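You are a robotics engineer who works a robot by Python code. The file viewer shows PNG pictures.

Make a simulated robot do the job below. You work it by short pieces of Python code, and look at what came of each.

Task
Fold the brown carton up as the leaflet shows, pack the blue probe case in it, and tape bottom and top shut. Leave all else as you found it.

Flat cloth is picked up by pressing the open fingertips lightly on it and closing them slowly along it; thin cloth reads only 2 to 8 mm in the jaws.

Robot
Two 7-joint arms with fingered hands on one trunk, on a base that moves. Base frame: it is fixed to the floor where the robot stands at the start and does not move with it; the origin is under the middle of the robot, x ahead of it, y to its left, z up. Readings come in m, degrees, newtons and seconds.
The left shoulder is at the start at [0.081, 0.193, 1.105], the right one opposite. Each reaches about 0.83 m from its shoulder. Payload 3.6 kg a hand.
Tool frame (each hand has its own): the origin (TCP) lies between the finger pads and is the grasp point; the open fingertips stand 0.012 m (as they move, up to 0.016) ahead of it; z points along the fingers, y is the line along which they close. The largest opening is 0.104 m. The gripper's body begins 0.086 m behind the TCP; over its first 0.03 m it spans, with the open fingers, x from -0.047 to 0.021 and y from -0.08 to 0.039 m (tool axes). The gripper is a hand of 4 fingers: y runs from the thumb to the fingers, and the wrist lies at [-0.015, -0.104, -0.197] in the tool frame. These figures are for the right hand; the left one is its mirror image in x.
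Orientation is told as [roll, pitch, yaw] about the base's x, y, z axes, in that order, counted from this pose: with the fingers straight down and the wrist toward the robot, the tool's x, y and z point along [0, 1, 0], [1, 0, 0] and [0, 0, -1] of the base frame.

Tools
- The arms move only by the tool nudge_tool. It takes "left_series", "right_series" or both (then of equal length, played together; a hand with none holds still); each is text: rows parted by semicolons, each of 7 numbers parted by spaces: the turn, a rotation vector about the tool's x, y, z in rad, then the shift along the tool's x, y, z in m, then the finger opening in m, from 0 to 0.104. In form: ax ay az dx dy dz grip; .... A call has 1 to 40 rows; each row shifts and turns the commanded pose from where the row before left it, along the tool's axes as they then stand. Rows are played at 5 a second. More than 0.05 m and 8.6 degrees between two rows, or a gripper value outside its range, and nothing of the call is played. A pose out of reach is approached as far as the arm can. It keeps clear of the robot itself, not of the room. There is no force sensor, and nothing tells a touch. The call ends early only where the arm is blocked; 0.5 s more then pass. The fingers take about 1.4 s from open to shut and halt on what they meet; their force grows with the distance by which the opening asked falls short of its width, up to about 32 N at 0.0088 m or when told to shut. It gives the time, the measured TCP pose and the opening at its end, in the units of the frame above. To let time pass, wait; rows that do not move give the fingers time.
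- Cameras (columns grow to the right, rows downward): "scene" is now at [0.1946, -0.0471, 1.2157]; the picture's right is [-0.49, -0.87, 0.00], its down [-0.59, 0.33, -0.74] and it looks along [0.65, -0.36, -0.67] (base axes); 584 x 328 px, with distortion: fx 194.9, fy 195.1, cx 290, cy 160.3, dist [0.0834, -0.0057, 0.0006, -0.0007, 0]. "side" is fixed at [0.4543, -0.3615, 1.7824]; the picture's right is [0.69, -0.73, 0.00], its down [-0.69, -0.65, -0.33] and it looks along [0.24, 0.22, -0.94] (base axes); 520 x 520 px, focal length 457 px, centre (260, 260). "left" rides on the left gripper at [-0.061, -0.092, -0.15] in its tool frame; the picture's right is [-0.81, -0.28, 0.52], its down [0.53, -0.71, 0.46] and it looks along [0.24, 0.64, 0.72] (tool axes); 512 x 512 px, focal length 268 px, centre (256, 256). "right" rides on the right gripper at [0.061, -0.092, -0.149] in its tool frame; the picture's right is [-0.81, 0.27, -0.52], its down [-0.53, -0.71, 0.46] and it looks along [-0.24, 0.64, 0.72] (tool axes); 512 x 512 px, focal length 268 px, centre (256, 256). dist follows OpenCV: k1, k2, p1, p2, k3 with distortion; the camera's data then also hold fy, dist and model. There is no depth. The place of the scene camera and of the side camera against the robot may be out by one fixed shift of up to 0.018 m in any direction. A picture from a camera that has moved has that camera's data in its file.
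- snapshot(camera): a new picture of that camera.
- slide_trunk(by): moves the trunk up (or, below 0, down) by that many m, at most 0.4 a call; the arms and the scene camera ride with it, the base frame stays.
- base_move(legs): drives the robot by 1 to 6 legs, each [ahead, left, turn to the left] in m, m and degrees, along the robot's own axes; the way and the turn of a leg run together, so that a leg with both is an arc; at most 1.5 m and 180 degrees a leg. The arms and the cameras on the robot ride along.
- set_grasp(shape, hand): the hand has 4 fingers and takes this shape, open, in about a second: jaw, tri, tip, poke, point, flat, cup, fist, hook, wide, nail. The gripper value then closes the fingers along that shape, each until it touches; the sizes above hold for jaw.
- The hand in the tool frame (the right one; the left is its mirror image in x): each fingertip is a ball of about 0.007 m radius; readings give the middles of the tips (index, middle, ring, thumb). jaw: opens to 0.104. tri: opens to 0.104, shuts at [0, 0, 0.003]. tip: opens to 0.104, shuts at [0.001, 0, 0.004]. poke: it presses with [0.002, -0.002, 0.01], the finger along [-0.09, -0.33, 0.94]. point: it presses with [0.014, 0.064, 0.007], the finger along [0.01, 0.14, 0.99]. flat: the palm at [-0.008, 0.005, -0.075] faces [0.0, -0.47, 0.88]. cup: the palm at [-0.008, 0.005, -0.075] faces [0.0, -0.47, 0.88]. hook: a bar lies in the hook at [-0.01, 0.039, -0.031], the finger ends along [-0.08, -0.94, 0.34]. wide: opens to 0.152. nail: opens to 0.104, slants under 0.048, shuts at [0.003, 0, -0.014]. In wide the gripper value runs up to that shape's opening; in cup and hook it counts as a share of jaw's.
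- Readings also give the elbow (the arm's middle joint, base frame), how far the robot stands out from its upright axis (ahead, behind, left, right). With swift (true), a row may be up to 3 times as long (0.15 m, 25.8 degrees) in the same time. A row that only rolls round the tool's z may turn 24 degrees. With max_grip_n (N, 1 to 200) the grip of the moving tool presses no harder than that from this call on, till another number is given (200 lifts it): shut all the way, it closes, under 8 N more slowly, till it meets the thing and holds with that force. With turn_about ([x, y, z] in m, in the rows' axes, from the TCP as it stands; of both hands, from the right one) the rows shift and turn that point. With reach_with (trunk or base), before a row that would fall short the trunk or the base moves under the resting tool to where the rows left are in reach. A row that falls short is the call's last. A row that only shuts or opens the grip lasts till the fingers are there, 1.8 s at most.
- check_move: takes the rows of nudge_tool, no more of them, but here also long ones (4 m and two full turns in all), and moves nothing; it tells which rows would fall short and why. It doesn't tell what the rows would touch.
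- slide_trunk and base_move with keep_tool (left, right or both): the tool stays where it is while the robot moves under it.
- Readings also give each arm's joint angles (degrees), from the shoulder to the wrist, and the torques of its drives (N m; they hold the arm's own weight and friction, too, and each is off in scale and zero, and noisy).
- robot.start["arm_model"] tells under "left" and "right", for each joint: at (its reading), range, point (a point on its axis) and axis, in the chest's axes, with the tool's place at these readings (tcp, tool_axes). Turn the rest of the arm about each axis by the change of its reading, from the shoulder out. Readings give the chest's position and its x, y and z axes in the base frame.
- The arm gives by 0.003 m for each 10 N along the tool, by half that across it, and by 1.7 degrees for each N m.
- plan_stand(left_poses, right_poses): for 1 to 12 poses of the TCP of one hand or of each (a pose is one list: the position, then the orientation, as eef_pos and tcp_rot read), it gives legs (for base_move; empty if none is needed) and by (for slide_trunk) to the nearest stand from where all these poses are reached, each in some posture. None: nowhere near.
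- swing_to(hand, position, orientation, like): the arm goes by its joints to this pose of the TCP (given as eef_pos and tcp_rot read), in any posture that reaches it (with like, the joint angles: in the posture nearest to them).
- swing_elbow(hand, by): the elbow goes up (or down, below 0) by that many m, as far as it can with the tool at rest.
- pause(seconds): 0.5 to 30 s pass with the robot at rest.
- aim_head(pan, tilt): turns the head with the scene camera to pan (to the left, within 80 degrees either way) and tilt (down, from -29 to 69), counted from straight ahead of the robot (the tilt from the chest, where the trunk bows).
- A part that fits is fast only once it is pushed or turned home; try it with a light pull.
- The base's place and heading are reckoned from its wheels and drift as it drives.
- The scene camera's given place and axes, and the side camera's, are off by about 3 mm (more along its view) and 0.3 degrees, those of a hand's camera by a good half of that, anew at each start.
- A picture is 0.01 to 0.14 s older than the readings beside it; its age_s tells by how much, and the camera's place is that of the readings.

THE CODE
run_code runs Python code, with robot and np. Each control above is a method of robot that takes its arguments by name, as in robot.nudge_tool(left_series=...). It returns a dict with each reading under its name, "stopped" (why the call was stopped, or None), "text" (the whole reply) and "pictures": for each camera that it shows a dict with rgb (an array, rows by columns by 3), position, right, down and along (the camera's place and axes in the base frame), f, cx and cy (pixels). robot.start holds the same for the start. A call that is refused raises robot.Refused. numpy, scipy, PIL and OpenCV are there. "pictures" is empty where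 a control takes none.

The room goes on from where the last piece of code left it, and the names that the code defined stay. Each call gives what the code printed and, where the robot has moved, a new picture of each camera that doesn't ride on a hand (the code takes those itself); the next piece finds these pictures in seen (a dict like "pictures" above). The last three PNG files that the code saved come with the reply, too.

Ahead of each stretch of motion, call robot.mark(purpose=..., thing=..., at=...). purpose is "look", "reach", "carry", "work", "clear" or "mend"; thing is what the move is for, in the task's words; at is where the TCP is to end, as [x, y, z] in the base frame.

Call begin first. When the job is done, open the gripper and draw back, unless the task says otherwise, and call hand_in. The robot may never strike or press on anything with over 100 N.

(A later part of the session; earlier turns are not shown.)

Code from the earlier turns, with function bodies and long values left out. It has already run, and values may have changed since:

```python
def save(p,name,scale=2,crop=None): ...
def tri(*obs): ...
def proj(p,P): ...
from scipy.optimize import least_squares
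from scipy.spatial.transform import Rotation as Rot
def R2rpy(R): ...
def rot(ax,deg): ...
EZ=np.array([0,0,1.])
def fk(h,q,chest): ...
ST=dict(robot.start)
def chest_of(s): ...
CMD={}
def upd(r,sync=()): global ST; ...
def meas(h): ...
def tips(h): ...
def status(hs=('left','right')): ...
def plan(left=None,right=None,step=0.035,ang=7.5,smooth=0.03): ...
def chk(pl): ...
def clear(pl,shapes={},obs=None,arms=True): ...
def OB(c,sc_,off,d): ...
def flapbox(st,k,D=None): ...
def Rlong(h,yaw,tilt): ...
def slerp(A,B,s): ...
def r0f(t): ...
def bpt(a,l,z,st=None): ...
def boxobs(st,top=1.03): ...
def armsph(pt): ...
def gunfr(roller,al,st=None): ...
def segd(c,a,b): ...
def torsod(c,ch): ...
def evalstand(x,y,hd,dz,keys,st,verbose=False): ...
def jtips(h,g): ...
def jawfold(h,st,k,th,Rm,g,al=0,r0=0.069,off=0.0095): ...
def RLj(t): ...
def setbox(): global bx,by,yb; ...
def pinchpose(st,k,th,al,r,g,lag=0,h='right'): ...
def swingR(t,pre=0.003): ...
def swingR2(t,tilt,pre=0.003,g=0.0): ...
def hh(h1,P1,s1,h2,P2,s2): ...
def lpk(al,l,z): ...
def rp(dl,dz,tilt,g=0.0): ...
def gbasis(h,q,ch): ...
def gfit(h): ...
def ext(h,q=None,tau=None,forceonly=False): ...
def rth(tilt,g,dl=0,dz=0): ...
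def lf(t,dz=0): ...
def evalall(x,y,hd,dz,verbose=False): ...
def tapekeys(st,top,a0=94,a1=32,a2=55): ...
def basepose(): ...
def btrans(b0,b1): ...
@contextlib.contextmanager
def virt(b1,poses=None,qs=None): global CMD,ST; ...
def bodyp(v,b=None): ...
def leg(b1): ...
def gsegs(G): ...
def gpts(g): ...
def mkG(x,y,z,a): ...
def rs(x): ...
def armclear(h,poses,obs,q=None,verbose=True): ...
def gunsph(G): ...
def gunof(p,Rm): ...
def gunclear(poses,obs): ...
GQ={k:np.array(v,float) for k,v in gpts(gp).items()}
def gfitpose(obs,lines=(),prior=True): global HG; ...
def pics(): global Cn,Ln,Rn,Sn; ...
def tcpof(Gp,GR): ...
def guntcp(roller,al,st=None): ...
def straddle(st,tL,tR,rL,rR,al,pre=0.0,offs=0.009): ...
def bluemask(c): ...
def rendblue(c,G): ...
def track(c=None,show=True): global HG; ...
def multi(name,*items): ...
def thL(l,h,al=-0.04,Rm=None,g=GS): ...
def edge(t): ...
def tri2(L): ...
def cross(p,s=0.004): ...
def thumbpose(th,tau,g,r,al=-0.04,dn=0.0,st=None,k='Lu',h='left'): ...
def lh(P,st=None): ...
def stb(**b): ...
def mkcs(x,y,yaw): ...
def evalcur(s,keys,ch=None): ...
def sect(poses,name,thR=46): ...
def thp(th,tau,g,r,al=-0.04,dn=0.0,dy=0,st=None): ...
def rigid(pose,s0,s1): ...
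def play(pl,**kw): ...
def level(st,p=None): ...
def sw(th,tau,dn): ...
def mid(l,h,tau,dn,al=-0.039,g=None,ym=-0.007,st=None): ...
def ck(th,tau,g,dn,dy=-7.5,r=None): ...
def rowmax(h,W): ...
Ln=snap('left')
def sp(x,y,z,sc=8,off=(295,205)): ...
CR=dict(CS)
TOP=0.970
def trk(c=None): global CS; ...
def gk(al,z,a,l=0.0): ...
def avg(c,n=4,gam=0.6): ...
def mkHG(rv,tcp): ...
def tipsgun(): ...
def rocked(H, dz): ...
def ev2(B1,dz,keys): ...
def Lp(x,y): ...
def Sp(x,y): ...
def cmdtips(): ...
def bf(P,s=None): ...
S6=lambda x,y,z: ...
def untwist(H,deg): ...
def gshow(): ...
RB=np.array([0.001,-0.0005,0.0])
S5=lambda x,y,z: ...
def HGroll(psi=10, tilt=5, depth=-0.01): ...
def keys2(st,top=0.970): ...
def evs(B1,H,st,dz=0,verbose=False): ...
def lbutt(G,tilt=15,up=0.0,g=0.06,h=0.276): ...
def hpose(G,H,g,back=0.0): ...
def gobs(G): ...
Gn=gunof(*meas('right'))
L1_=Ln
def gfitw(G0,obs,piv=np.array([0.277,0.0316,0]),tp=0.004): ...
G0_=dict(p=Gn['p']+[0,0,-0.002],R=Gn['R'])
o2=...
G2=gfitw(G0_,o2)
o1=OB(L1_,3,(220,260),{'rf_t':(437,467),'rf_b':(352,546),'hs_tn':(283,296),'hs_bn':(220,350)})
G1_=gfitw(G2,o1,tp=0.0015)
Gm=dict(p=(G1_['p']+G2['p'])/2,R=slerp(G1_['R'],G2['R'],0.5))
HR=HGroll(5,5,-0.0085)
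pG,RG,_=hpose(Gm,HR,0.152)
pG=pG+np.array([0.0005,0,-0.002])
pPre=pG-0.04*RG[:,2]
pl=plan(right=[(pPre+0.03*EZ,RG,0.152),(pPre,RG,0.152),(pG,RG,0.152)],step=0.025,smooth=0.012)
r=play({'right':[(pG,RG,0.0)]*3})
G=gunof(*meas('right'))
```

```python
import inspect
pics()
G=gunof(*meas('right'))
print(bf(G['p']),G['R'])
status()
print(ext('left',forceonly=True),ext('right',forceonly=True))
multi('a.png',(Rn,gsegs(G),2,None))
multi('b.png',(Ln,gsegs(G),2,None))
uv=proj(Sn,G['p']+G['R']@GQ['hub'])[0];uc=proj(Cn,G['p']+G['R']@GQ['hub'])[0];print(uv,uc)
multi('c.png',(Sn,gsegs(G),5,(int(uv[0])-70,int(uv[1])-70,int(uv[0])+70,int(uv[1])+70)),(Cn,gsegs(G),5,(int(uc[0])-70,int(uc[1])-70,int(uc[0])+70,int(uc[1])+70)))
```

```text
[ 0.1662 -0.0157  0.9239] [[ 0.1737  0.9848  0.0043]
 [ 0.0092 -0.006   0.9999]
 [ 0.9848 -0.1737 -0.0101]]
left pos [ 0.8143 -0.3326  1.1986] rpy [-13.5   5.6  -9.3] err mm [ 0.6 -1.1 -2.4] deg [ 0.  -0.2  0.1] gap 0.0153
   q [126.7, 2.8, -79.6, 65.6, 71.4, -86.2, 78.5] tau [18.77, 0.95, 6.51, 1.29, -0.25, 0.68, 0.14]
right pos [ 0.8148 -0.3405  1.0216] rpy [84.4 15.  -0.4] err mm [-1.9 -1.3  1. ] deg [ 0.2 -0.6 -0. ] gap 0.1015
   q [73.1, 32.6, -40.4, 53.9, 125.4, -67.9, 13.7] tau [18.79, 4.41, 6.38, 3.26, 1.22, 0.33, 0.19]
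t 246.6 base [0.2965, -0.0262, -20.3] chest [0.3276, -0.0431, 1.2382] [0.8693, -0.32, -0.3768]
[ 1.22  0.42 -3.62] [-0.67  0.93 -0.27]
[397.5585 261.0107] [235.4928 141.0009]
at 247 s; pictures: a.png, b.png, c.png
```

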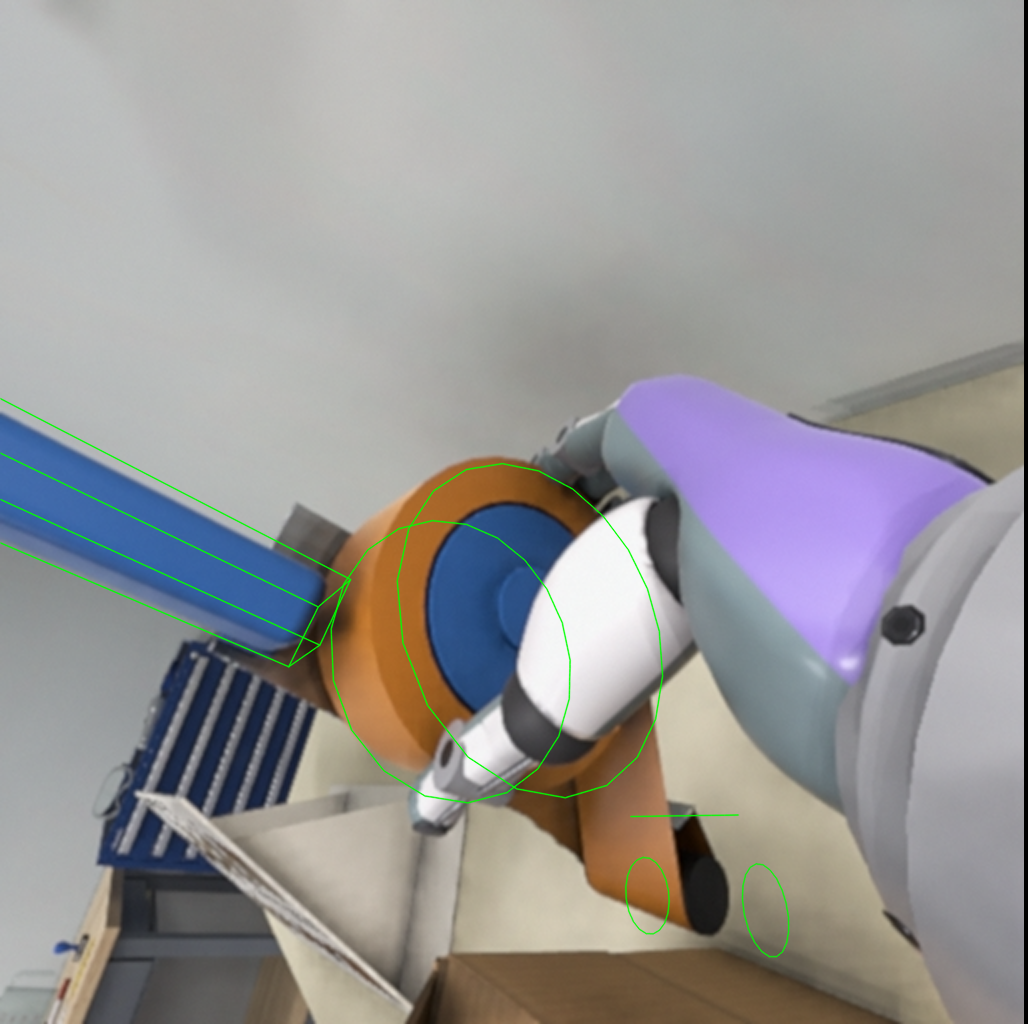

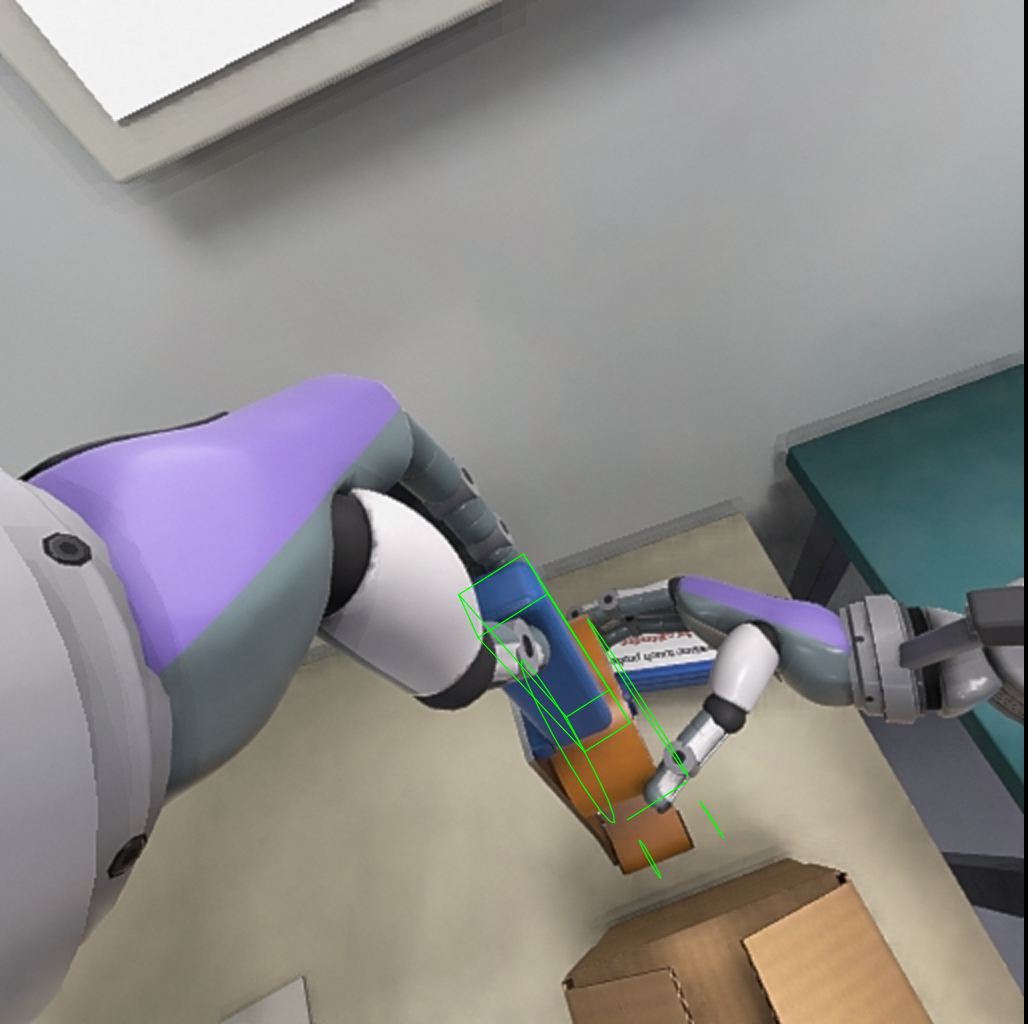

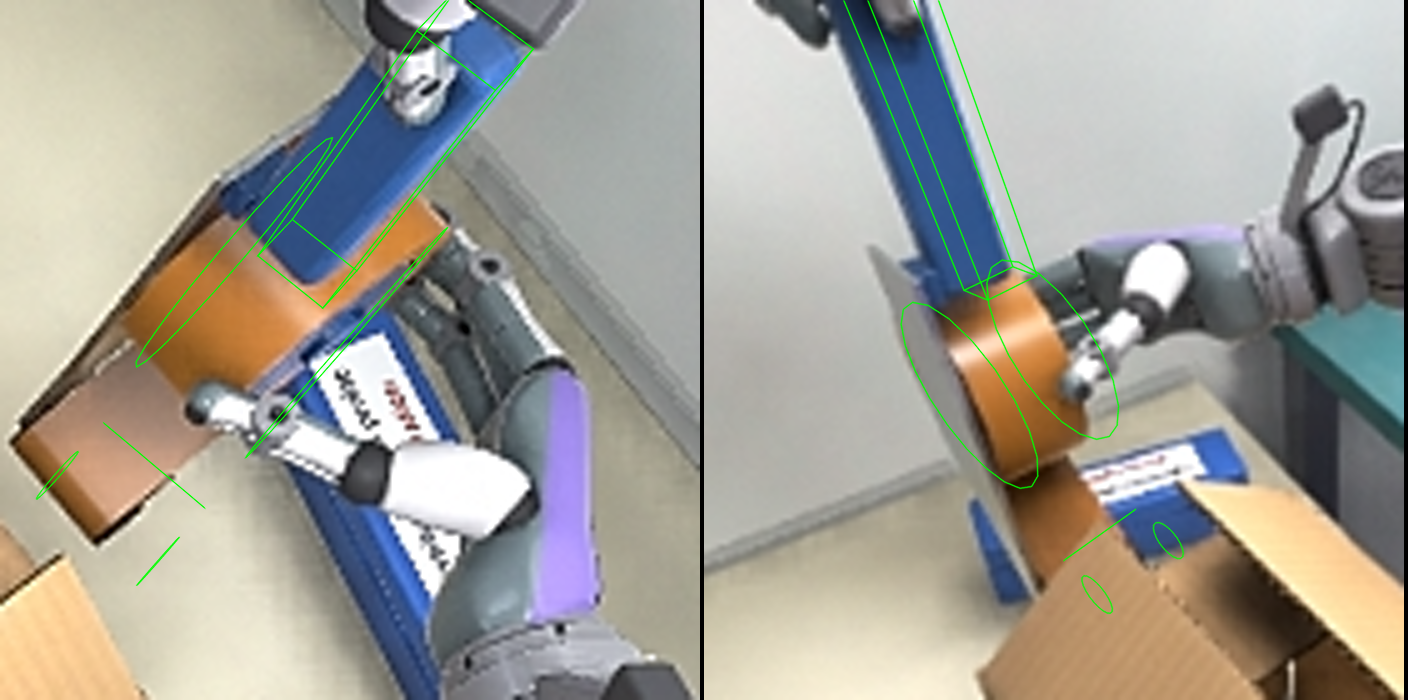

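```python
G0=gunof(*meas('right'))
obs=[(Rn,'ro_t',707/2,895/2),(Rn,'bl_t',695/2,805/2),(Ln,'rf_t',692/2,846/2),(Ln,'rf_b',625/2,873/2),
(Sn,'rf_t',327+97/5,191+545/5),(Sn,'rf_b',327+12/5,191+440/5),(Ln,'he_tf',524/2,558/2),(Ln,'hs_tn',612/2,728/2),(Sn,'hs_tn',327+312/5,191+284/5),(Rn,'hs_tf',328/2,575/2)]
G=gfitw(G0,obs)
pr,Rr=meas('right')
print('hand in gun', G['R'].T@(pr-G['p']), np.degrees(Rot.from_matrix(G['R'].T@Rr).as_rotvec()))
for k,v in zip(('i','m','r','t'),tips('right')): print(k,(G['R'].T@(np.array(v)-G['p'])).round(4))
multi('a.png',(Rn,gsegs(G),2,(0,150,450,512)))
multi('c.png',(Sn,gsegs(G),5,(327,191,467,331)),(Ln,gsegs(G),4,(220,265,400,450)))
```

```text
shift [-0.0001  0.0021  0.0049] roller [0.171  0.004  0.9269] roll [0.244  0.0026 1.0221] alpha 98.6 yaw -0.8 roll 0.2 rms 0.62
hand in gun [ 0.1043  0.0569 -0.013 ] [ 9.9855 -7.8476  5.9671]
i [ 0.1033  0.1145 -0.0013]
m [ 0.0865  0.1129 -0.0009]
r [ 0.0711  0.1072 -0.0075]
t [ 0.1102 -0.0009 -0.0215]
at 247 s; pictures: a.png, c.png
```

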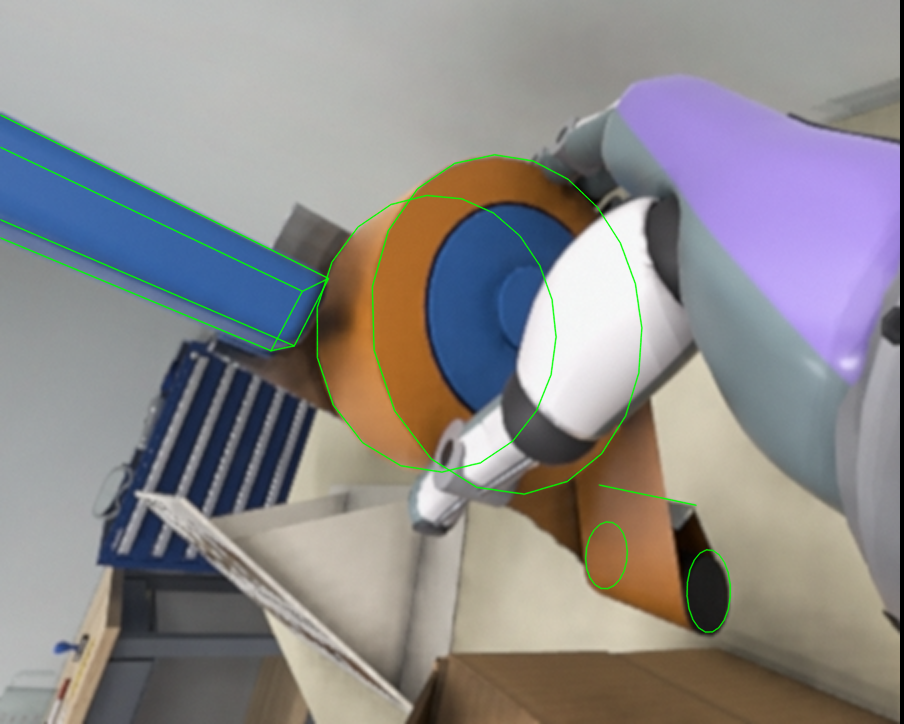

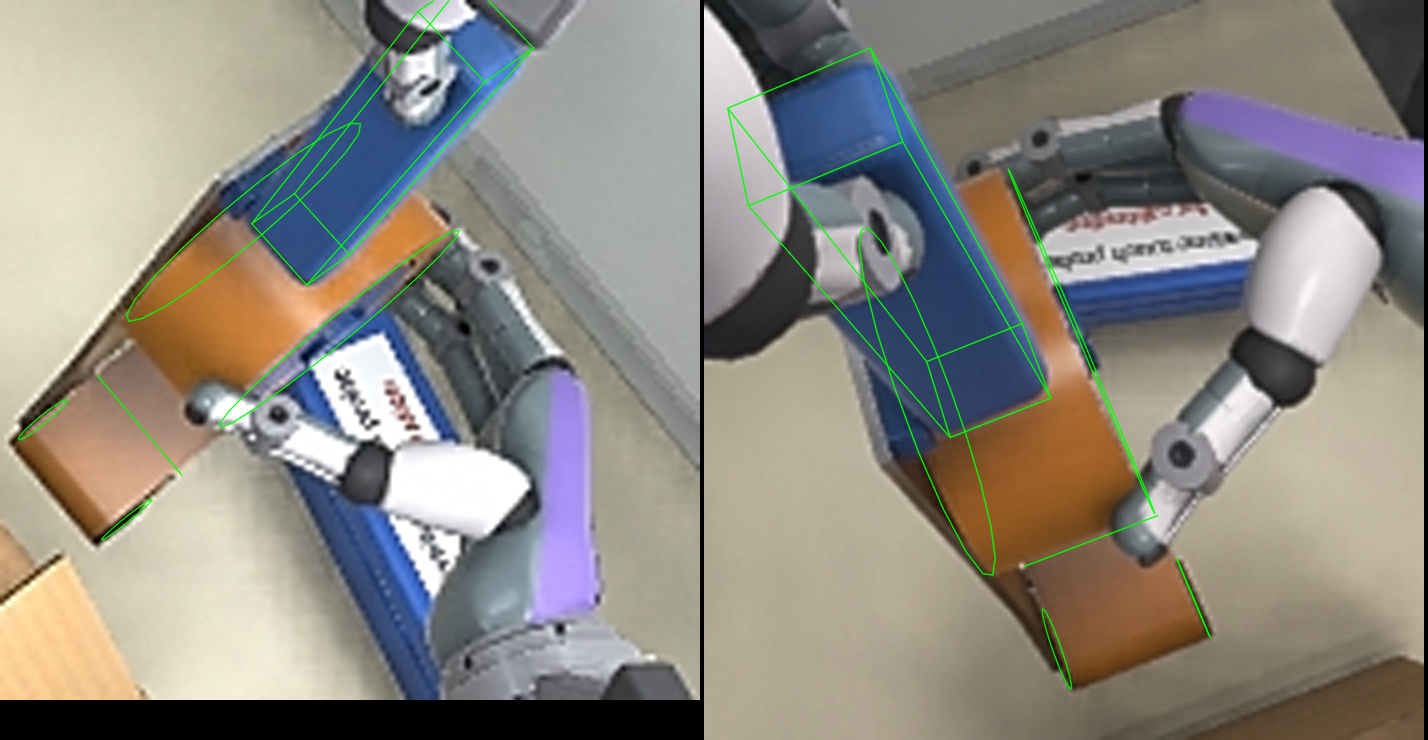

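```python
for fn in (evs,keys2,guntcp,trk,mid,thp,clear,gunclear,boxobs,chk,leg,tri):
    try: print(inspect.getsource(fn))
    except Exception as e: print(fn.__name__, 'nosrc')
print(RB,TOP)
Gnow=G
P=tri([(Sn,327+278/5,191+415/5),(Ln,220+(1182-704)/4,265+455/4),(Rn,450/2,750/2)]) if True else None
print(P)
```

```text
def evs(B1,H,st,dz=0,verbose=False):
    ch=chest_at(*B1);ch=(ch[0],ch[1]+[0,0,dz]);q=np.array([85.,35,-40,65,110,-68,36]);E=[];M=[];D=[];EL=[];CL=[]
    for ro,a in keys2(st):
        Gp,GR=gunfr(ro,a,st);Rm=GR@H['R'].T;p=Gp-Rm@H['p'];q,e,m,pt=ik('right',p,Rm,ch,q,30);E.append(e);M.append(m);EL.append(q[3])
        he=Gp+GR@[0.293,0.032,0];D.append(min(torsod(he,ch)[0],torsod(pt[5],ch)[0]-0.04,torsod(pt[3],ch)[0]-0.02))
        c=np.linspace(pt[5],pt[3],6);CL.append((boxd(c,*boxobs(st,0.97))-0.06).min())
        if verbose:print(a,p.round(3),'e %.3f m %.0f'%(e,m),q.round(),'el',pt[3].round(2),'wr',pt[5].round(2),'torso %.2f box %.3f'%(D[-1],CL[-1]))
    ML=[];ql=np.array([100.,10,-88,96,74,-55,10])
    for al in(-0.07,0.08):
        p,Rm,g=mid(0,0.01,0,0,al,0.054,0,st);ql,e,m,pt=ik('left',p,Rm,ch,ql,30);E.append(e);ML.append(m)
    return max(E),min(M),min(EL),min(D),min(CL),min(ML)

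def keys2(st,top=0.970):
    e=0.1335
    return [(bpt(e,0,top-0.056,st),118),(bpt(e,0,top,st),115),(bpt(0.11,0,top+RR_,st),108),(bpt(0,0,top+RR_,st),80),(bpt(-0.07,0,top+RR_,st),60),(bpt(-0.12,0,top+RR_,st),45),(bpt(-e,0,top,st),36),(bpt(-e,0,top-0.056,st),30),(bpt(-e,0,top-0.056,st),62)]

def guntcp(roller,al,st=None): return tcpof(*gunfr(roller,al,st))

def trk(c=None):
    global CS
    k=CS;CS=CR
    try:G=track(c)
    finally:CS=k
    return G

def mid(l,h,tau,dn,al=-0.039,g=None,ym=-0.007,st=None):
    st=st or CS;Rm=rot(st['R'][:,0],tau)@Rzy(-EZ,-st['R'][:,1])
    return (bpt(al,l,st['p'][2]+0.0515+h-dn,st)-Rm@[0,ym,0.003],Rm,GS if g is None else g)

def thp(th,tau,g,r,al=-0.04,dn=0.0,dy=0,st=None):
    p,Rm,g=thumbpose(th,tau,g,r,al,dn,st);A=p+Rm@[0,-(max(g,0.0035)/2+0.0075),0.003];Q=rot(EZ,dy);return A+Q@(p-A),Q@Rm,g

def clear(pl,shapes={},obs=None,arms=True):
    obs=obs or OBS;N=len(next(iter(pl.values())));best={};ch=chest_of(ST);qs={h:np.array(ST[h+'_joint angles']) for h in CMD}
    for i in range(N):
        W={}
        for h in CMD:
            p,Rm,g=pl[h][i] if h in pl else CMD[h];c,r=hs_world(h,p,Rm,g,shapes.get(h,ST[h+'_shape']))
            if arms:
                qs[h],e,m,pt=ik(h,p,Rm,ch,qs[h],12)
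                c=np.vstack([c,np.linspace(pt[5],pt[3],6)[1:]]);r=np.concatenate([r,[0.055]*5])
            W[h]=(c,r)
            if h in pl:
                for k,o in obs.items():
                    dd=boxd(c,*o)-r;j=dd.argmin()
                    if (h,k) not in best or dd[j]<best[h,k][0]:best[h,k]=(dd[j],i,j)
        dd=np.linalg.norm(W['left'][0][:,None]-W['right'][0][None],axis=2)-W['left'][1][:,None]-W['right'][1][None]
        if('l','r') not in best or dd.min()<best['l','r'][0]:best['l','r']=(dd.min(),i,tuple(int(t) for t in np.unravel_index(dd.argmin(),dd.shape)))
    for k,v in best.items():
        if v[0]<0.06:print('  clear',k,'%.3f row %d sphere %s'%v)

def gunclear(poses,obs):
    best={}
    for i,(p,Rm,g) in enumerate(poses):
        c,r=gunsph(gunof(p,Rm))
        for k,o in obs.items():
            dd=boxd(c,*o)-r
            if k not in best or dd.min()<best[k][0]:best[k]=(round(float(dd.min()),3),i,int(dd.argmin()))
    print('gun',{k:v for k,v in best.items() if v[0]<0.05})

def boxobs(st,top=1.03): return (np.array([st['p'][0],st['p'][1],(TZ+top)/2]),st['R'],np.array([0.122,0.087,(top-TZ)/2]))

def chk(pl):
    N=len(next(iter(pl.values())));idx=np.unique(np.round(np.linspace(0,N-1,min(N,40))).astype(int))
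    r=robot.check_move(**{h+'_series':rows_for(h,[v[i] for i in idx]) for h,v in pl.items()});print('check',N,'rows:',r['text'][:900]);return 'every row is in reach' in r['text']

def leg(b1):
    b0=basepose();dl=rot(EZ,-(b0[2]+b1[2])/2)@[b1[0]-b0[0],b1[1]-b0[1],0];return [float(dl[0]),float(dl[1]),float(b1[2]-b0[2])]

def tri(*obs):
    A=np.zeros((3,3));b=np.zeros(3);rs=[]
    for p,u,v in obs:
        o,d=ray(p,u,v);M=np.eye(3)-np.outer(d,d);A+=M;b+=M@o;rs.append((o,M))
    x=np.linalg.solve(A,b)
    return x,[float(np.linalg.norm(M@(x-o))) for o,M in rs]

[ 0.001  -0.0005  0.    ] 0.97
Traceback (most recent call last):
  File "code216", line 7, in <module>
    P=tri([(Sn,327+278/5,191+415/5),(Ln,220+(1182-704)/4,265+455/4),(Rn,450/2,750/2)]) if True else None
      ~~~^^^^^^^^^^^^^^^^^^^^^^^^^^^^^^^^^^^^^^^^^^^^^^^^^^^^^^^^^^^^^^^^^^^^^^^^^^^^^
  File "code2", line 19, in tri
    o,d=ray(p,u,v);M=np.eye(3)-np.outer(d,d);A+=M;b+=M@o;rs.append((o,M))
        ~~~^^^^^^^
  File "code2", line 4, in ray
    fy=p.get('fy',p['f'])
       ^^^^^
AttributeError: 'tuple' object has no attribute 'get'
at 247 s; pictures: none, as the robot has not moved
```

```python
pr,Rr=meas('right')
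def tf(P): return (Rr.T@(P-pr)).round(4)
for nm,o in dict(dj=((Sn,327+278/5,191+415/5),(Ln,220+(1182-704)/4,265+455/4),(Rn,450/2,750/2)),
              pj=((Sn,327+365/5,191+472/5),(Ln,220+(1275-704)/4,265+365/4),(Rn,545/2,725/2)),
              tip=((Sn,327+203/5,191+402/5),(Ln,220+(1140-704)/4,265+535/4),(Rn,432/2,815/2)),
              idj=((Sn,327+490/5,191+266/5),(Ln,220+(1040-704)/4,265+138/4),(Rn,563/2,435/2))).items():
    P,e=tri(*o);print(nm,tf(P),np.round(e,4))
print([tf(np.array(t)) for t in tips('right')])
print({k:v for k,v in ST.items() if 'right' in k})
for psi,tilt in((5,5),(5,0),(0,0),(10,0)):
    H=HGroll(psi,tilt,-0.014)
    b=bpt(-0.40,0.22,0,CR)
    print(psi,tilt,np.round(evs((b[0],b[1],-14),H,CR),3))
```

```text
dj [ 0.0101 -0.0528 -0.0178] [0.0019 0.0009 0.0012]
pj [ 0.006  -0.0478 -0.0512] [0.0016 0.0028 0.0013]
tip [ 0.001  -0.0612  0.0042] [0.0014 0.0023 0.0011]
idj [ 0.0174  0.0493 -0.0377] [0.0018 0.0016 0.0003]
[array([0.0059, 0.0584, 0.0012]), array([-0.0107,  0.0589,  0.004 ]), array([-0.0274,  0.054 ,  0.0005]), array([-0.0007, -0.0587,  0.0013])]
{'right_eef_pos': [0.8148, -0.3405, 1.0216], 'right_tcp_rot': [84.4, 15.0, -0.4], 'right_finger_gap': 0.1015, 'right_shape': 'wide', 'right_fingertips': [[0.0059, 0.0584, 0.0012], [-0.0107, 0.0589, 0.004], [-0.0274, 0.054, 0.0005], [-0.0007, -0.0587, 0.0013]], 'right_joint angles': [73.1, 32.6, -40.4, 53.9, 125.4, -67.9, 13.7], 'right_joint torques': [18.79, 4.41, 6.38, 3.26, 1.22, 0.33, 0.19], 'right_elbow': [0.44, -0.4519, 1.0754], "right joints allow a turn about the tool's z of": [70.0, -40.0], 'right hand out of reach, approached as far as the arm can': 'row 2 (row 2: the arm is stretched; short by 0.006 m and 2.0 degrees)'}
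5 5 [ 0.    17.351 35.328  0.221  0.06  24.928]
5 0 [ 0.    15.592 38.167  0.222  0.048 24.928]
0 0 [ 0.    14.139 38.428  0.222  0.039 24.928]
10 0 [ 0.    17.022 37.178  0.222  0.055 24.928]
at 247 s; pictures: none, as the robot has not moved
```

```python
def HGroll(psi=5,tilt=4,depth=-0.0135,xo=0.0055):
    Rh=rot(np.array([0,0,1.]),psi)@rot(np.array([0,1.,0]),-tilt)
    tcp=np.array([0.1049,0.0578,depth])+Rh@[xo,0,0]
    return dict(R=Rh.T,p=-Rh.T@tcp)
HR=HGroll(5,4,-0.0125)
tp=hpose(Gnow,HR,0.128)
print(tp[0],R2rpy(tp[1]),CMD['right'][0])
c=CMD['right']
pl={'right':[(c[0],c[1],0.124)]+[(c[0]+(tp[0]-c[0])*k,slerp(c[1],tp[1],k),0.128) for k in (0.33,0.66,1.0)]}
ok=chk(pl)
if ok:
    robot.mark(purpose='mend',thing='tape gun',at=[float(v) for v in tp[0]])
    r=play(pl)
    pics();status(('right',))
    multi('a.png',(Rn,gsegs(Gnow),2,(0,150,450,512)))
    multi('c.png',(Sn,gsegs(Gnow),5,(327,191,467,331)),(Ln,gsegs(Gnow),4,(220,265,400,450)))
```

```text
[ 0.8171 -0.3401  1.0274] [ 86.2512  13.5618 -10.27  ] [ 0.8167 -0.3392  1.0206]
check 4 rows: every row is in reach
right fingertips at the last pose, as now bent (base frame): [[0.874, -0.349, 1.02], [0.871, -0.347, 1.004], [0.861, -0.349, 0.989], [0.76, -0.329, 1.042]]
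right pos [ 0.8172 -0.3417  1.0276] rpy [ 85.9  13.5 -10.4] err mm [ 0.1 -1.6  0.2] deg [-0.3  0.  -0. ] gap 0.1277
   q [64.7, 38.1, -37.6, 70.1, 124.0, -51.8, 21.0] tau [16.15, 6.74, 7.4, 3.2, 0.96, 0.27, 0.01]
t 248.7 base [0.2965, -0.0262, -20.3] chest [0.3274, -0.0431, 1.2383] [0.8694, -0.3199, -0.3766]
at 249 s; pictures: scene, side, a.png, c.png
```

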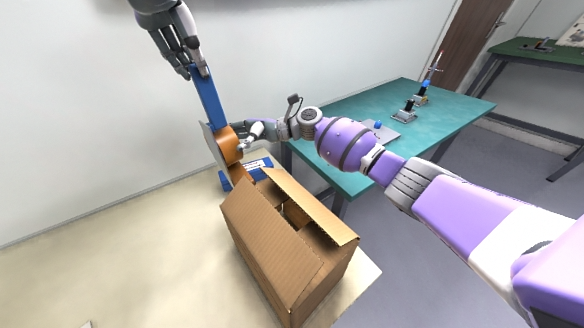

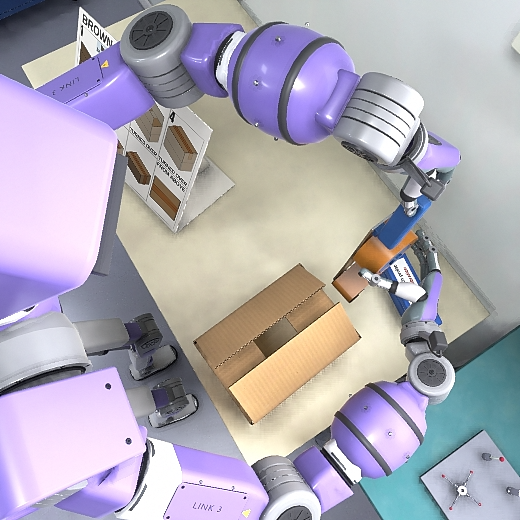

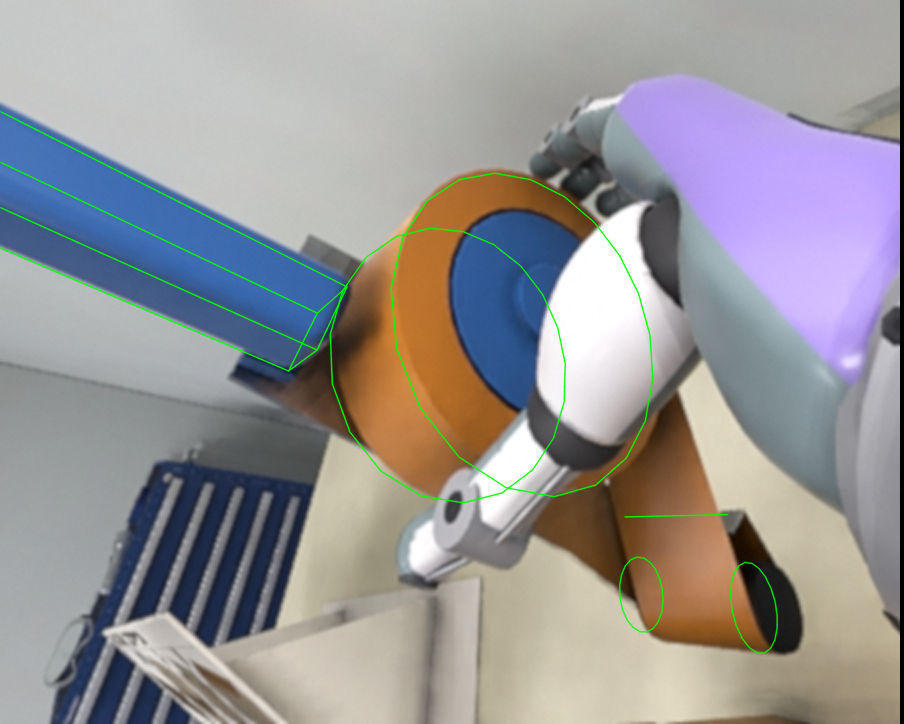

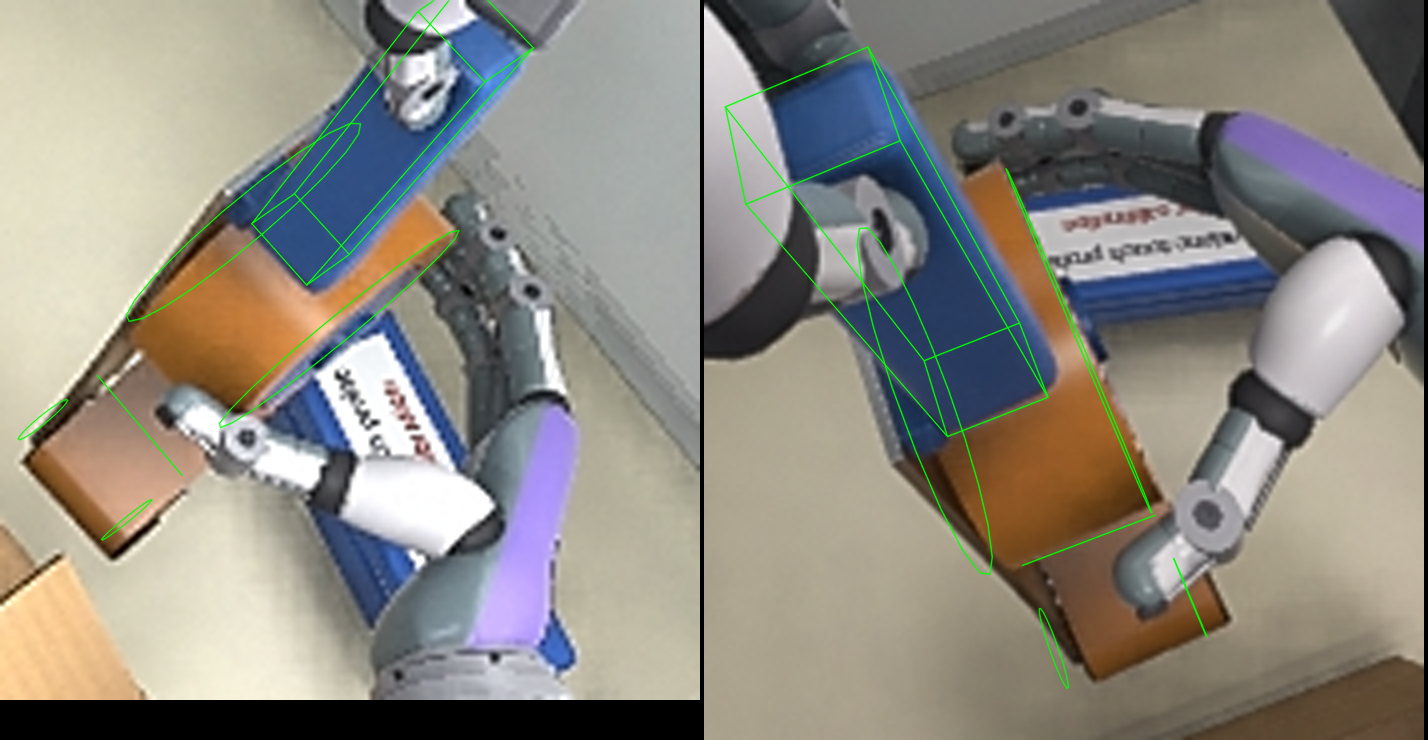

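```python
c=CMD['right']
robot.mark(purpose='reach',thing='tape gun',at=[float(v) for v in c[0]])
r=play({'right':[(c[0],c[1],0.0)]},max_grip_n=200)
pics();status()
print(ST['right_fingertips'])
print(ext('left',forceonly=True),ext('right',forceonly=True))
HG=HR
G=gunof(*meas('right'))
multi('a.png',(Rn,gsegs(G),2,(0,150,450,512)))
multi('c.png',(Sn,gsegs(G),5,(327,191,467,331)),(Ln,gsegs(G),4,(220,265,400,450)))
```

```text
left pos [ 0.8139 -0.3327  1.1979] rpy [-13.7   5.7  -9.2] err mm [ 0.2 -1.2 -3.1] deg [-0.2 -0.   0.2] gap 0.0159
   q [126.7, 2.7, -79.6, 65.6, 71.4, -86.2, 78.7] tau [19.11, 1.82, 6.72, 0.81, -0.7, 0.89, 0.12]
right pos [ 0.8172 -0.3418  1.0277] rpy [ 86.1  13.6 -10.2] err mm [ 0.1 -1.7  0.3] deg [-0.1  0.1  0.1] gap 0.0975
   q [64.7, 38.0, -37.4, 69.9, 124.3, -52.1, 20.8] tau [15.93, 5.5, 6.64, 3.01, 0.65, 0.01, -0.15]
t 250.6 base [0.2965, -0.0262, -20.3] chest [0.3276, -0.0431, 1.2383] [0.8693, -0.32, -0.3768]
[[0.007, 0.0579, 0.0033], [-0.0115, 0.0563, 0.004], [-0.0281, 0.054, -0.0001], [0.001, -0.0599, 0.0016]]
[-0.61  0.83 -4.54] [1.72 0.8  2.28]
at 251 s; pictures: scene, side, a.png, c.png
```

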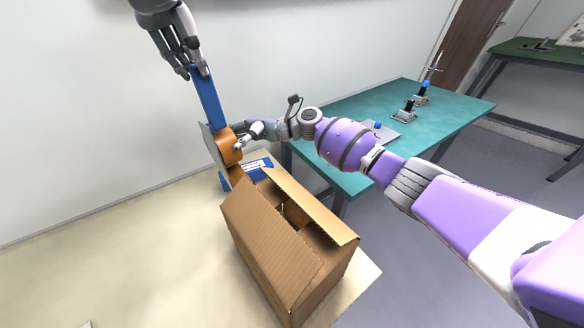

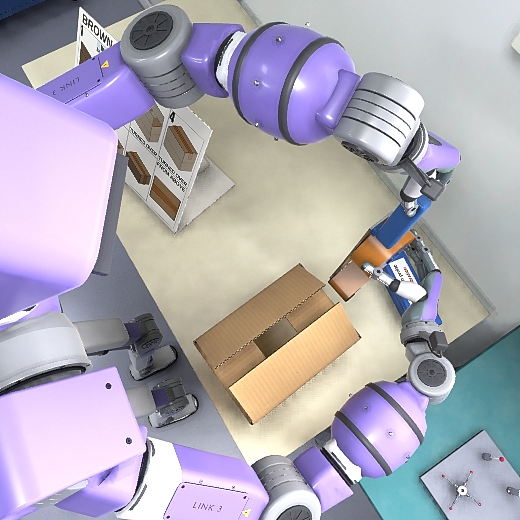

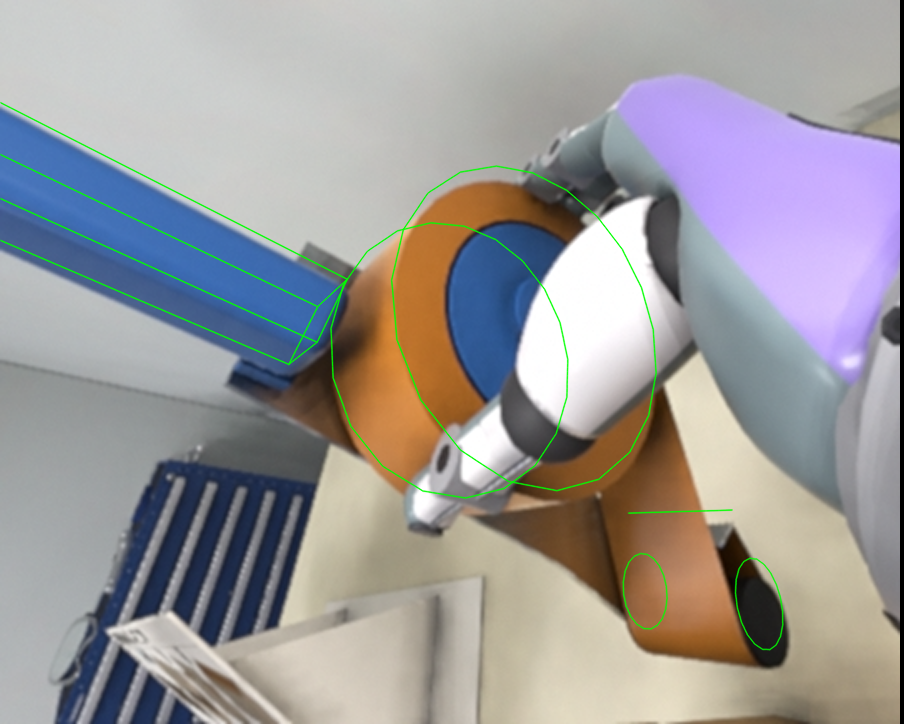

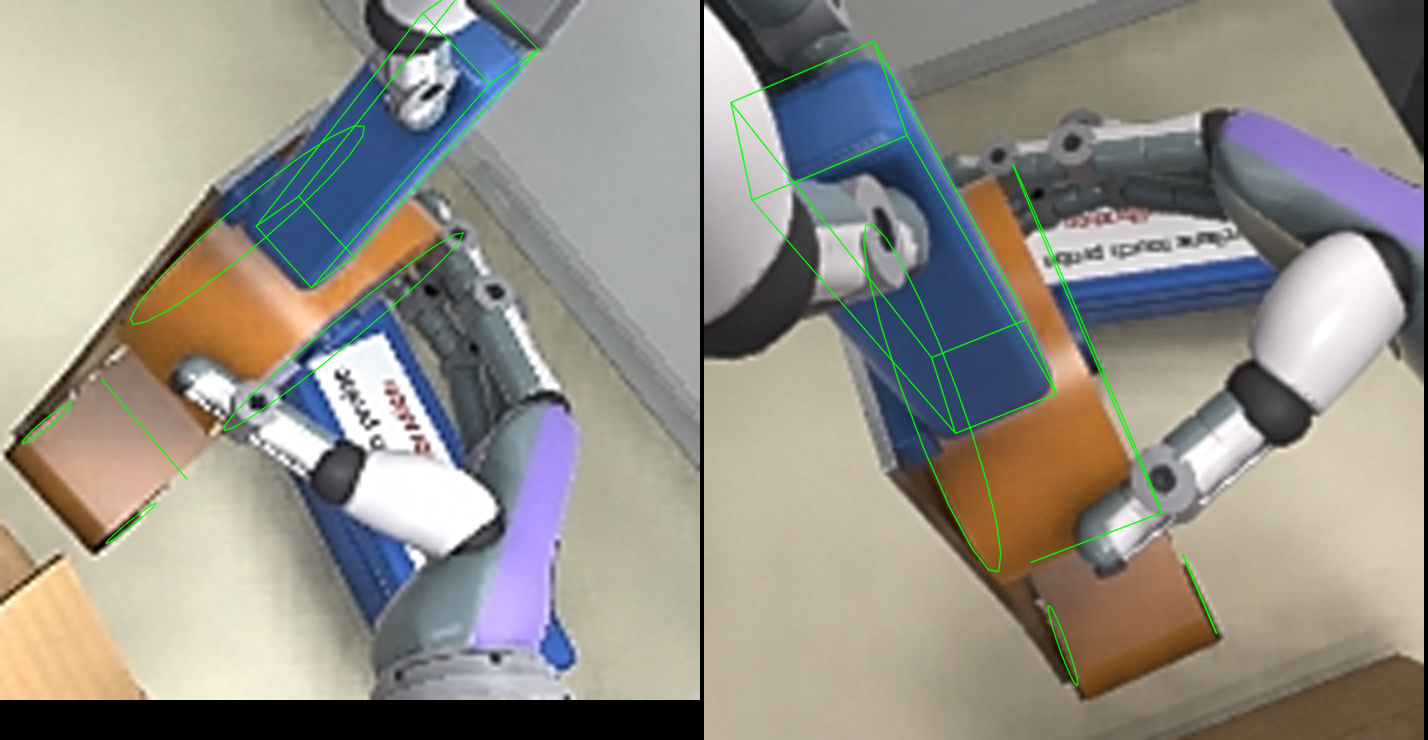

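```python
print(np.round(evs(basepose(),HR,CR,verbose=True),3))
b=bpt(-0.40,0.22,0,CR);print(b)
print(np.round(evs((b[0],b[1],-14),HR,CR,verbose=True),3))
```

```text
118 [ 0.809 -0.341  0.984] e 0.000 m 49 [ 62.  33. -28.  66. 105. -66.  41.] el [ 0.41 -0.44  1.04] wr [ 0.69 -0.52  1.04] torso 0.42 box 0.053
115 [ 0.805 -0.341  1.045] e 0.000 m 46 [ 62.  34. -22.  75. 101. -69.  49.] el [ 0.41 -0.45  1.04] wr [ 0.68 -0.52  1.1 ] torso 0.43 box 0.061
108 [ 0.772 -0.335  1.069] e 0.000 m 48 [ 54.  36. -14.  87. 101. -67.  49.] el [ 0.38 -0.45  1.03] wr [ 0.64 -0.51  1.11] torso 0.42 box 0.066
80 [ 0.613 -0.308  1.101] e 0.000 m 24 [ 18.  32.  18. 120. 111. -65.  27.] el [ 0.23 -0.39  0.97] wr [ 0.48 -0.49  1.09] torso 0.32 box 0.072
60 [ 0.502 -0.29   1.107] e 0.000 m 14 [  2.  17.  36. 130. 126. -77.   4.] el [ 0.17 -0.3   0.95] wr [ 0.38 -0.47  1.06] torso 0.22 box 0.090
45 [ 0.421 -0.276  1.101] e 0.000 m 13 [ -3.   4.  48. 131. 137. -93.  -8.] el [ 0.16 -0.23  0.94] wr [ 0.31 -0.46  1.03] torso 0.21 box 0.118
36 [ 0.389 -0.271  1.082] e 0.000 m 17 [-10.   5.  46. 127. 144. -97. -24.] el [ 0.13 -0.22  0.96] wr [ 0.29 -0.46  1.  ] torso 0.22 box 0.125
30 [ 0.378 -0.269  1.02 ] e 0.000 m 14 [ -16.   12.   35.  115.  146. -101.  -49.] el [ 0.1  -0.24  0.98] wr [ 0.29 -0.45  0.93] torso 0.22 box 0.124
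62 [ 0.443 -0.28   1.039] e 0.000 m 19 [-13.  14.  37. 125. 131. -84. -12.] el [ 0.11 -0.26  0.97] wr [ 0.32 -0.46  1.  ] torso 0.22 box 0.106
[ 0.    13.469 65.884  0.21   0.053 21.418]
[ 0.219  -0.0072  0.    ]
118 [ 0.809 -0.341  0.984] e 0.000 m 34 [ 76.  27. -24.  36. 103. -73.  29.] el [ 0.43 -0.39  1.08] wr [ 0.69 -0.52  1.04] torso 0.42 box 0.057
115 [ 0.805 -0.341  1.045] e 0.000 m 41 [ 73.  30. -18.  51.  99. -74.  39.] el [ 0.42 -0.41  1.08] wr [ 0.68 -0.52  1.1 ] torso 0.43 box 0.061
108 [ 0.772 -0.335  1.069] e 0.000 m 44 [ 63.  33. -11.  68.  99. -71.  41.] el [ 0.38 -0.42  1.05] wr [ 0.64 -0.51  1.11] torso 0.43 box 0.058
80 [ 0.613 -0.308  1.101] e 0.000 m 36 [ 27.  31.  18. 108. 108. -67.  26.] el [ 0.24 -0.38  0.97] wr [ 0.48 -0.49  1.09] torso 0.38 box 0.071
60 [ 0.502 -0.29   1.107] e 0.000 m 22 [ 11.  19.  36. 122. 121. -75.   6.] el [ 0.17 -0.31  0.94] wr [ 0.38 -0.47  1.06] torso 0.27 box 0.092
45 [ 0.421 -0.276  1.101] e 0.000 m 19 [  3.   8.  46. 125. 132. -87.  -9.] el [ 0.14 -0.25  0.93] wr [ 0.31 -0.46  1.03] torso 0.23 box 0.119
36 [ 0.389 -0.271  1.082] e 0.000 m 21 [  1.   4.  48. 122. 137. -94. -20.] el [ 0.13 -0.23  0.93] wr [ 0.29 -0.46  1.  ] torso 0.22 box 0.125
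30 [ 0.378 -0.269  1.02 ] e 0.000 m 17 [ -6.   8.  39. 111. 141. -98. -43.] el [ 0.09 -0.24  0.95] wr [ 0.29 -0.45  0.93] torso 0.23 box 0.124
62 [ 0.443 -0.28   1.039] e 0.000 m 25 [ -4.  15.  38. 119. 126. -80.  -8.] el [ 0.1  -0.27  0.95] wr [ 0.32 -0.46  1.  ] torso 0.25 box 0.106
[ 0.    17.094 36.293  0.22   0.057 24.928]
at 251 s; pictures: none, as the robot has not moved
```

```python
print({k:v for k,v in ST.items() if 'left' not in k and 'right' not in k and k!='text'})
print([ (k,v) for k,v in ST.items() if 'stands' in k])
print(fk('right',np.array(ST['right_joint angles']),chest_of(ST)))
```

```text
{'stopped': None, 't': 250.6, 'robot x, y, heading': [0.2965, -0.0262, -20.3], 'stands out': [0.676, 0.26, 0.26, 0.446], 'chest position': [0.3276, -0.0431, 1.2383], 'chest axes': [[0.8693, -0.32, -0.3768], [0.3455, 0.9384, 0.0001], [0.3536, -0.1302, 0.9263]], 'head pan, tilt': [-29.2, 42.3], 'pictures': {'scene': {'position': array([ 0.1946, -0.0471,  1.2157]), 'right': array([-0.4871, -0.8733,  0.    ]), 'down': array([-0.5879,  0.3279, -0.7395]), 'along': array([ 0.6458, -0.3602, -0.6732]), 'f': 194.9, 'cx': 290.0, 'cy': 160.3, 'fy': 195.1, 'dist': array([ 0.0834, -0.0057,  0.0006, -0.0007,  0.    ]), 'model': 'radial', 'age_s': 0.022, 'rgb': array([[[159, 160, 165],
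        [159, 160, 166],
        [159, 158, 165],
        ...,
        [134, 133, 140],
        [138, 137, 144],
        [163, 161, 168]],

       [[157, 158, 163],
        [159, 159, 165],
        [159, 160, 166],
        ...,
        [146, 145, 151],
        [163, 162, 169],
        [186, 184, 192]],

       [[158, 159, 165],
        [159, 160, 166],
        [159, 159, 165],
        ...,
        [165, 165, 171],
        [162, 162, 168],
        [143, 143, 149]],

       ...,

       [[115, 118, 131],
        [115, 118, 130],
        [115, 118, 130],
        ...,
        [193, 163, 255],
        [190, 161, 254],
        [191, 163, 255]],

       [[116, 118, 132],
        [116, 118, 131],
        [118, 121, 133],
        ...,
        [190, 161, 255],
        [191, 161, 255],
        [192, 164, 255]],

       [[117, 118, 132],
        [118, 119, 133],
        [118, 120, 133],
        ...,
        [190, 161, 255],
        [190, 160, 253],
        [192, 163, 255]]], shape=(328, 584, 3), dtype=uint8)}, 'right': {'position': array([ 0.2877, -0.3479,  1.0913]), 'right': array([ 0.273 , -0.811 ,  0.5174]), 'down': array([-0.7142, -0.5312, -0.4558]), 'along': array([ 0.6445, -0.2451, -0.7243]), 'f': 268.1, 'cx': 256.0, 'cy': 256.0, 'age_s': 0.037, 'rgb': array([[[224, 221, 211],
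        [224, 219, 210],
        [224, 219, 210],
        ...,
        [211, 212, 211],
        [211, 213, 212],
        [211, 214, 212]],

       [[224, 220, 210],
        [224, 219, 211],
        [222, 218, 210],
        ...,
        [210, 212, 211],
        [211, 213, 212],
        [210, 213, 212]],

       [[226, 221, 212],
        [223, 219, 210],
        [223, 219, 210],
        ...,
        [211, 213, 211],
        [210, 212, 211],
        [210, 213, 211]],

       ...,

       [[173, 173, 182],
        [174, 174, 183],
        [175, 175, 184],
        ...,
        [ 69,  69,  77],
        [ 69,  68,  76],
        [ 69,  68,  76]],

       [[173, 172, 181],
        [173, 172, 181],
        [175, 174, 183],
        ...,
        [ 69,  68,  76],
        [ 70,  69,  77],
        [ 70,  69,  77]],

       [[174, 173, 181],
        [175, 173, 182],
        [175, 174, 182],
        ...,
        [ 70,  68,  77],
        [ 70,  69,  77],
        [ 69,  68,  76]]], shape=(512, 512, 3), dtype=uint8)}, 'left': {'position': array([ 0.4409, -0.0699,  1.1106]), 'right': array([-0.2753, -0.8101, -0.5177]), 'down': array([-0.7139,  0.5329, -0.4542]), 'along': array([ 0.6438,  0.2446, -0.725 ]), 'f': 268.1, 'cx': 256.0, 'cy': 256.0, 'age_s': 0.041, 'rgb': array([[[145, 149, 147],
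        [146, 148, 147],
        [147, 148, 148],
        ...,
        [ 39,  64, 111],
        [ 39,  64, 112],
        [ 38,  64, 112]],

       [[147, 150, 148],
        [146, 149, 148],
        [146, 148, 148],
        ...,
        [ 39,  64, 111],
        [ 40,  65, 112],
        [ 39,  65, 112]],

       [[145, 148, 146],
        [146, 149, 147],
        [145, 148, 147],
        ...,
        [ 39,  64, 111],
        [ 39,  64, 111],
        [ 40,  65, 111]],

       ...,

       [[ 55,  55,  61],
        [ 56,  55,  61],
        [ 57,  56,  62],
        ...,
        [ 84,  84,  90],
        [ 88,  88,  94],
        [ 88,  87,  94]],

       [[ 56,  55,  61],
        [ 57,  56,  63],
        [ 57,  57,  63],
        ...,
        [ 87,  86,  92],
        [ 87,  86,  92],
        [ 88,  86,  94]],

       [[ 58,  57,  63],
        [ 59,  58,  65],
        [ 59,  58,  64],
        ...,
        [ 88,  88,  93],
        [ 88,  87,  94],
        [ 90,  89,  97]]], shape=(512, 512, 3), dtype=uint8)}, 'side': {'position': array([ 0.4543, -0.3615,  1.7824]), 'right': array([ 0.6852, -0.7284,  0.    ]), 'down': array([-0.6882, -0.6475, -0.3273]), 'along': array([ 0.2384,  0.2243, -0.9449]), 'f': 457.1, 'cx': 260.0, 'cy': 260.0, 'age_s': 0.022, 'rgb': array([[[ 29,  47,  81],
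        [ 29,  45,  81],
        [ 28,  45,  81],
        ...,
        [228, 233, 235],
        [231, 235, 236],
        [231, 234, 236]],

       [[ 28,  45,  80],
        [ 29,  45,  81],
        [ 29,  45,  81],
        ...,
        [229, 233, 234],
        [230, 234, 235],
        [228, 232, 233]],

       [[ 29,  46,  80],
        [ 30,  46,  82],
        [ 30,  47,  82],
        ...,
        [228, 233, 234],
        [227, 232, 233],
        [227, 232, 233]],

       ...,

       [[173, 149, 253],
        [174, 150, 254],
        [173, 149, 253],
        ...,
        [175, 181, 201],
        [175, 181, 201],
        [172, 177, 196]],

       [[174, 150, 254],
        [173, 149, 252],
        [173, 150, 252],
        ...,
        [178, 185, 204],
        [175, 182, 201],
        [175, 180, 200]],

       [[174, 151, 253],
        [175, 151, 253],
        [175, 152, 254],
        ...,
        [173, 179, 199],
        [174, 181, 200],
        [169, 175, 194]]], shape=(520, 520, 3), dtype=uint8)}}, 'arm_model': {'left': {'at': [96.97, 11.71, -50.78, 108.79, 31.49, -115.17, 59.96], 'range': [[-66.0, 170.0], [-23.0, 147.0], [-147.0, 147.0], [2.0, 144.0], [-164.0, 164.0], [-115.0, 115.0], [-172.0, 172.0]], 'point': [[0.02, 0.1246, 0.0], [0.02, 0.1926, 0.0], [0.111, 0.2116, 0.0111], [0.3256, 0.2338, 0.0559], [0.3312, 0.1601, 0.1182], [0.2846, 0.0066, 0.2306], [0.3361, 0.0066, 0.2112]], 'axis': [[0.0, -1.0, 0.0], [-0.1213, 0.0, 0.9926], [-0.972, -0.2029, -0.1188], [0.2213, -0.6192, -0.7534], [0.238, 0.7835, -0.574], [-0.3052, -0.5007, -0.81], [-0.9357, -0.0001, 0.3527]], 'slides': [False, False, False, False, False, False, False], 'tcp': [0.4784, -0.0084, 0.1198], 'tool_axes': [[-0.0002, 1.0, -0.0001], [0.8448, 0.0002, 0.5351], [0.5351, 0.0, -0.8448]]}, 'right': {'at': [36.12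, 146.48, -42.83, 130.78, 29.37, 3.96, 98.44], 'range': [[-66.0, 170.0], [-23.0, 147.0], [-147.0, 147.0], [2.0, 144.0], [-164.0, 164.0], [-115.0, 115.0], [-172.0, 172.0]], 'point': [[0.02, -0.1246, 0.0], [0.02, -0.1926, 0.0], [-0.026, -0.2443, 0.063], [-0.1096, -0.3814, 0.2139], [-0.0186, -0.4107, 0.1997], [0.1649, -0.4241, 0.1327], [0.2164, -0.4242, 0.1133]], 'axis': [[0.0, -1.0, 0.0], [-0.8077, 0.0, -0.5895], [-0.4915, -0.5522, 0.6734], [0.3103, 0.6115, 0.7279], [0.9372, -0.0685, -0.342], [0.3486, 0.1463, 0.9258], [0.9359, -0.0002, -0.3523]], 'slides': [False, False, False, False, False, False, False], 'tcp': [0.3588, -0.4092, 0.022], 'tool_axes': [[0.0004, 1.0, 0.0003], [0.8446, -0.0005, 0.5354], [0.5354, 0.0001, -0.8446]]}}, 'taken': ''}
[('stands out', [0.676, 0.26, 0.26, 0.446])]
(array([ 0.8155, -0.3413,  1.0298]), array([[ 0.2395,  0.9575,  0.1612],
       [ 0.0251, -0.1721,  0.9847],
       [ 0.9706, -0.2318, -0.0652]]), array([[ 0.3019, -0.1664,  1.2308],
       [ 0.2784, -0.2302,  1.2307],
       [ 0.3054, -0.3015,  1.1764],
       [ 0.3959, -0.4633,  1.0573],
       [ 0.4857, -0.4961,  1.0431],
       [ 0.6801, -0.518 ,  1.0523],
       [ 0.7188, -0.4804,  1.0417]]), array([[-0.3455, -0.9384, -0.0001],
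       [-0.6911,  0.2545, -0.6765],
       [ 0.2875, -0.7619, -0.5804],
       [-0.1071, -0.6277,  0.771 ],
       [ 0.9926, -0.112 ,  0.0467],
       [ 0.0132, -0.2827, -0.9591],
       [ 0.705 ,  0.6829, -0.1916]]))
at 251 s; pictures: none, as the robot has not moved
```

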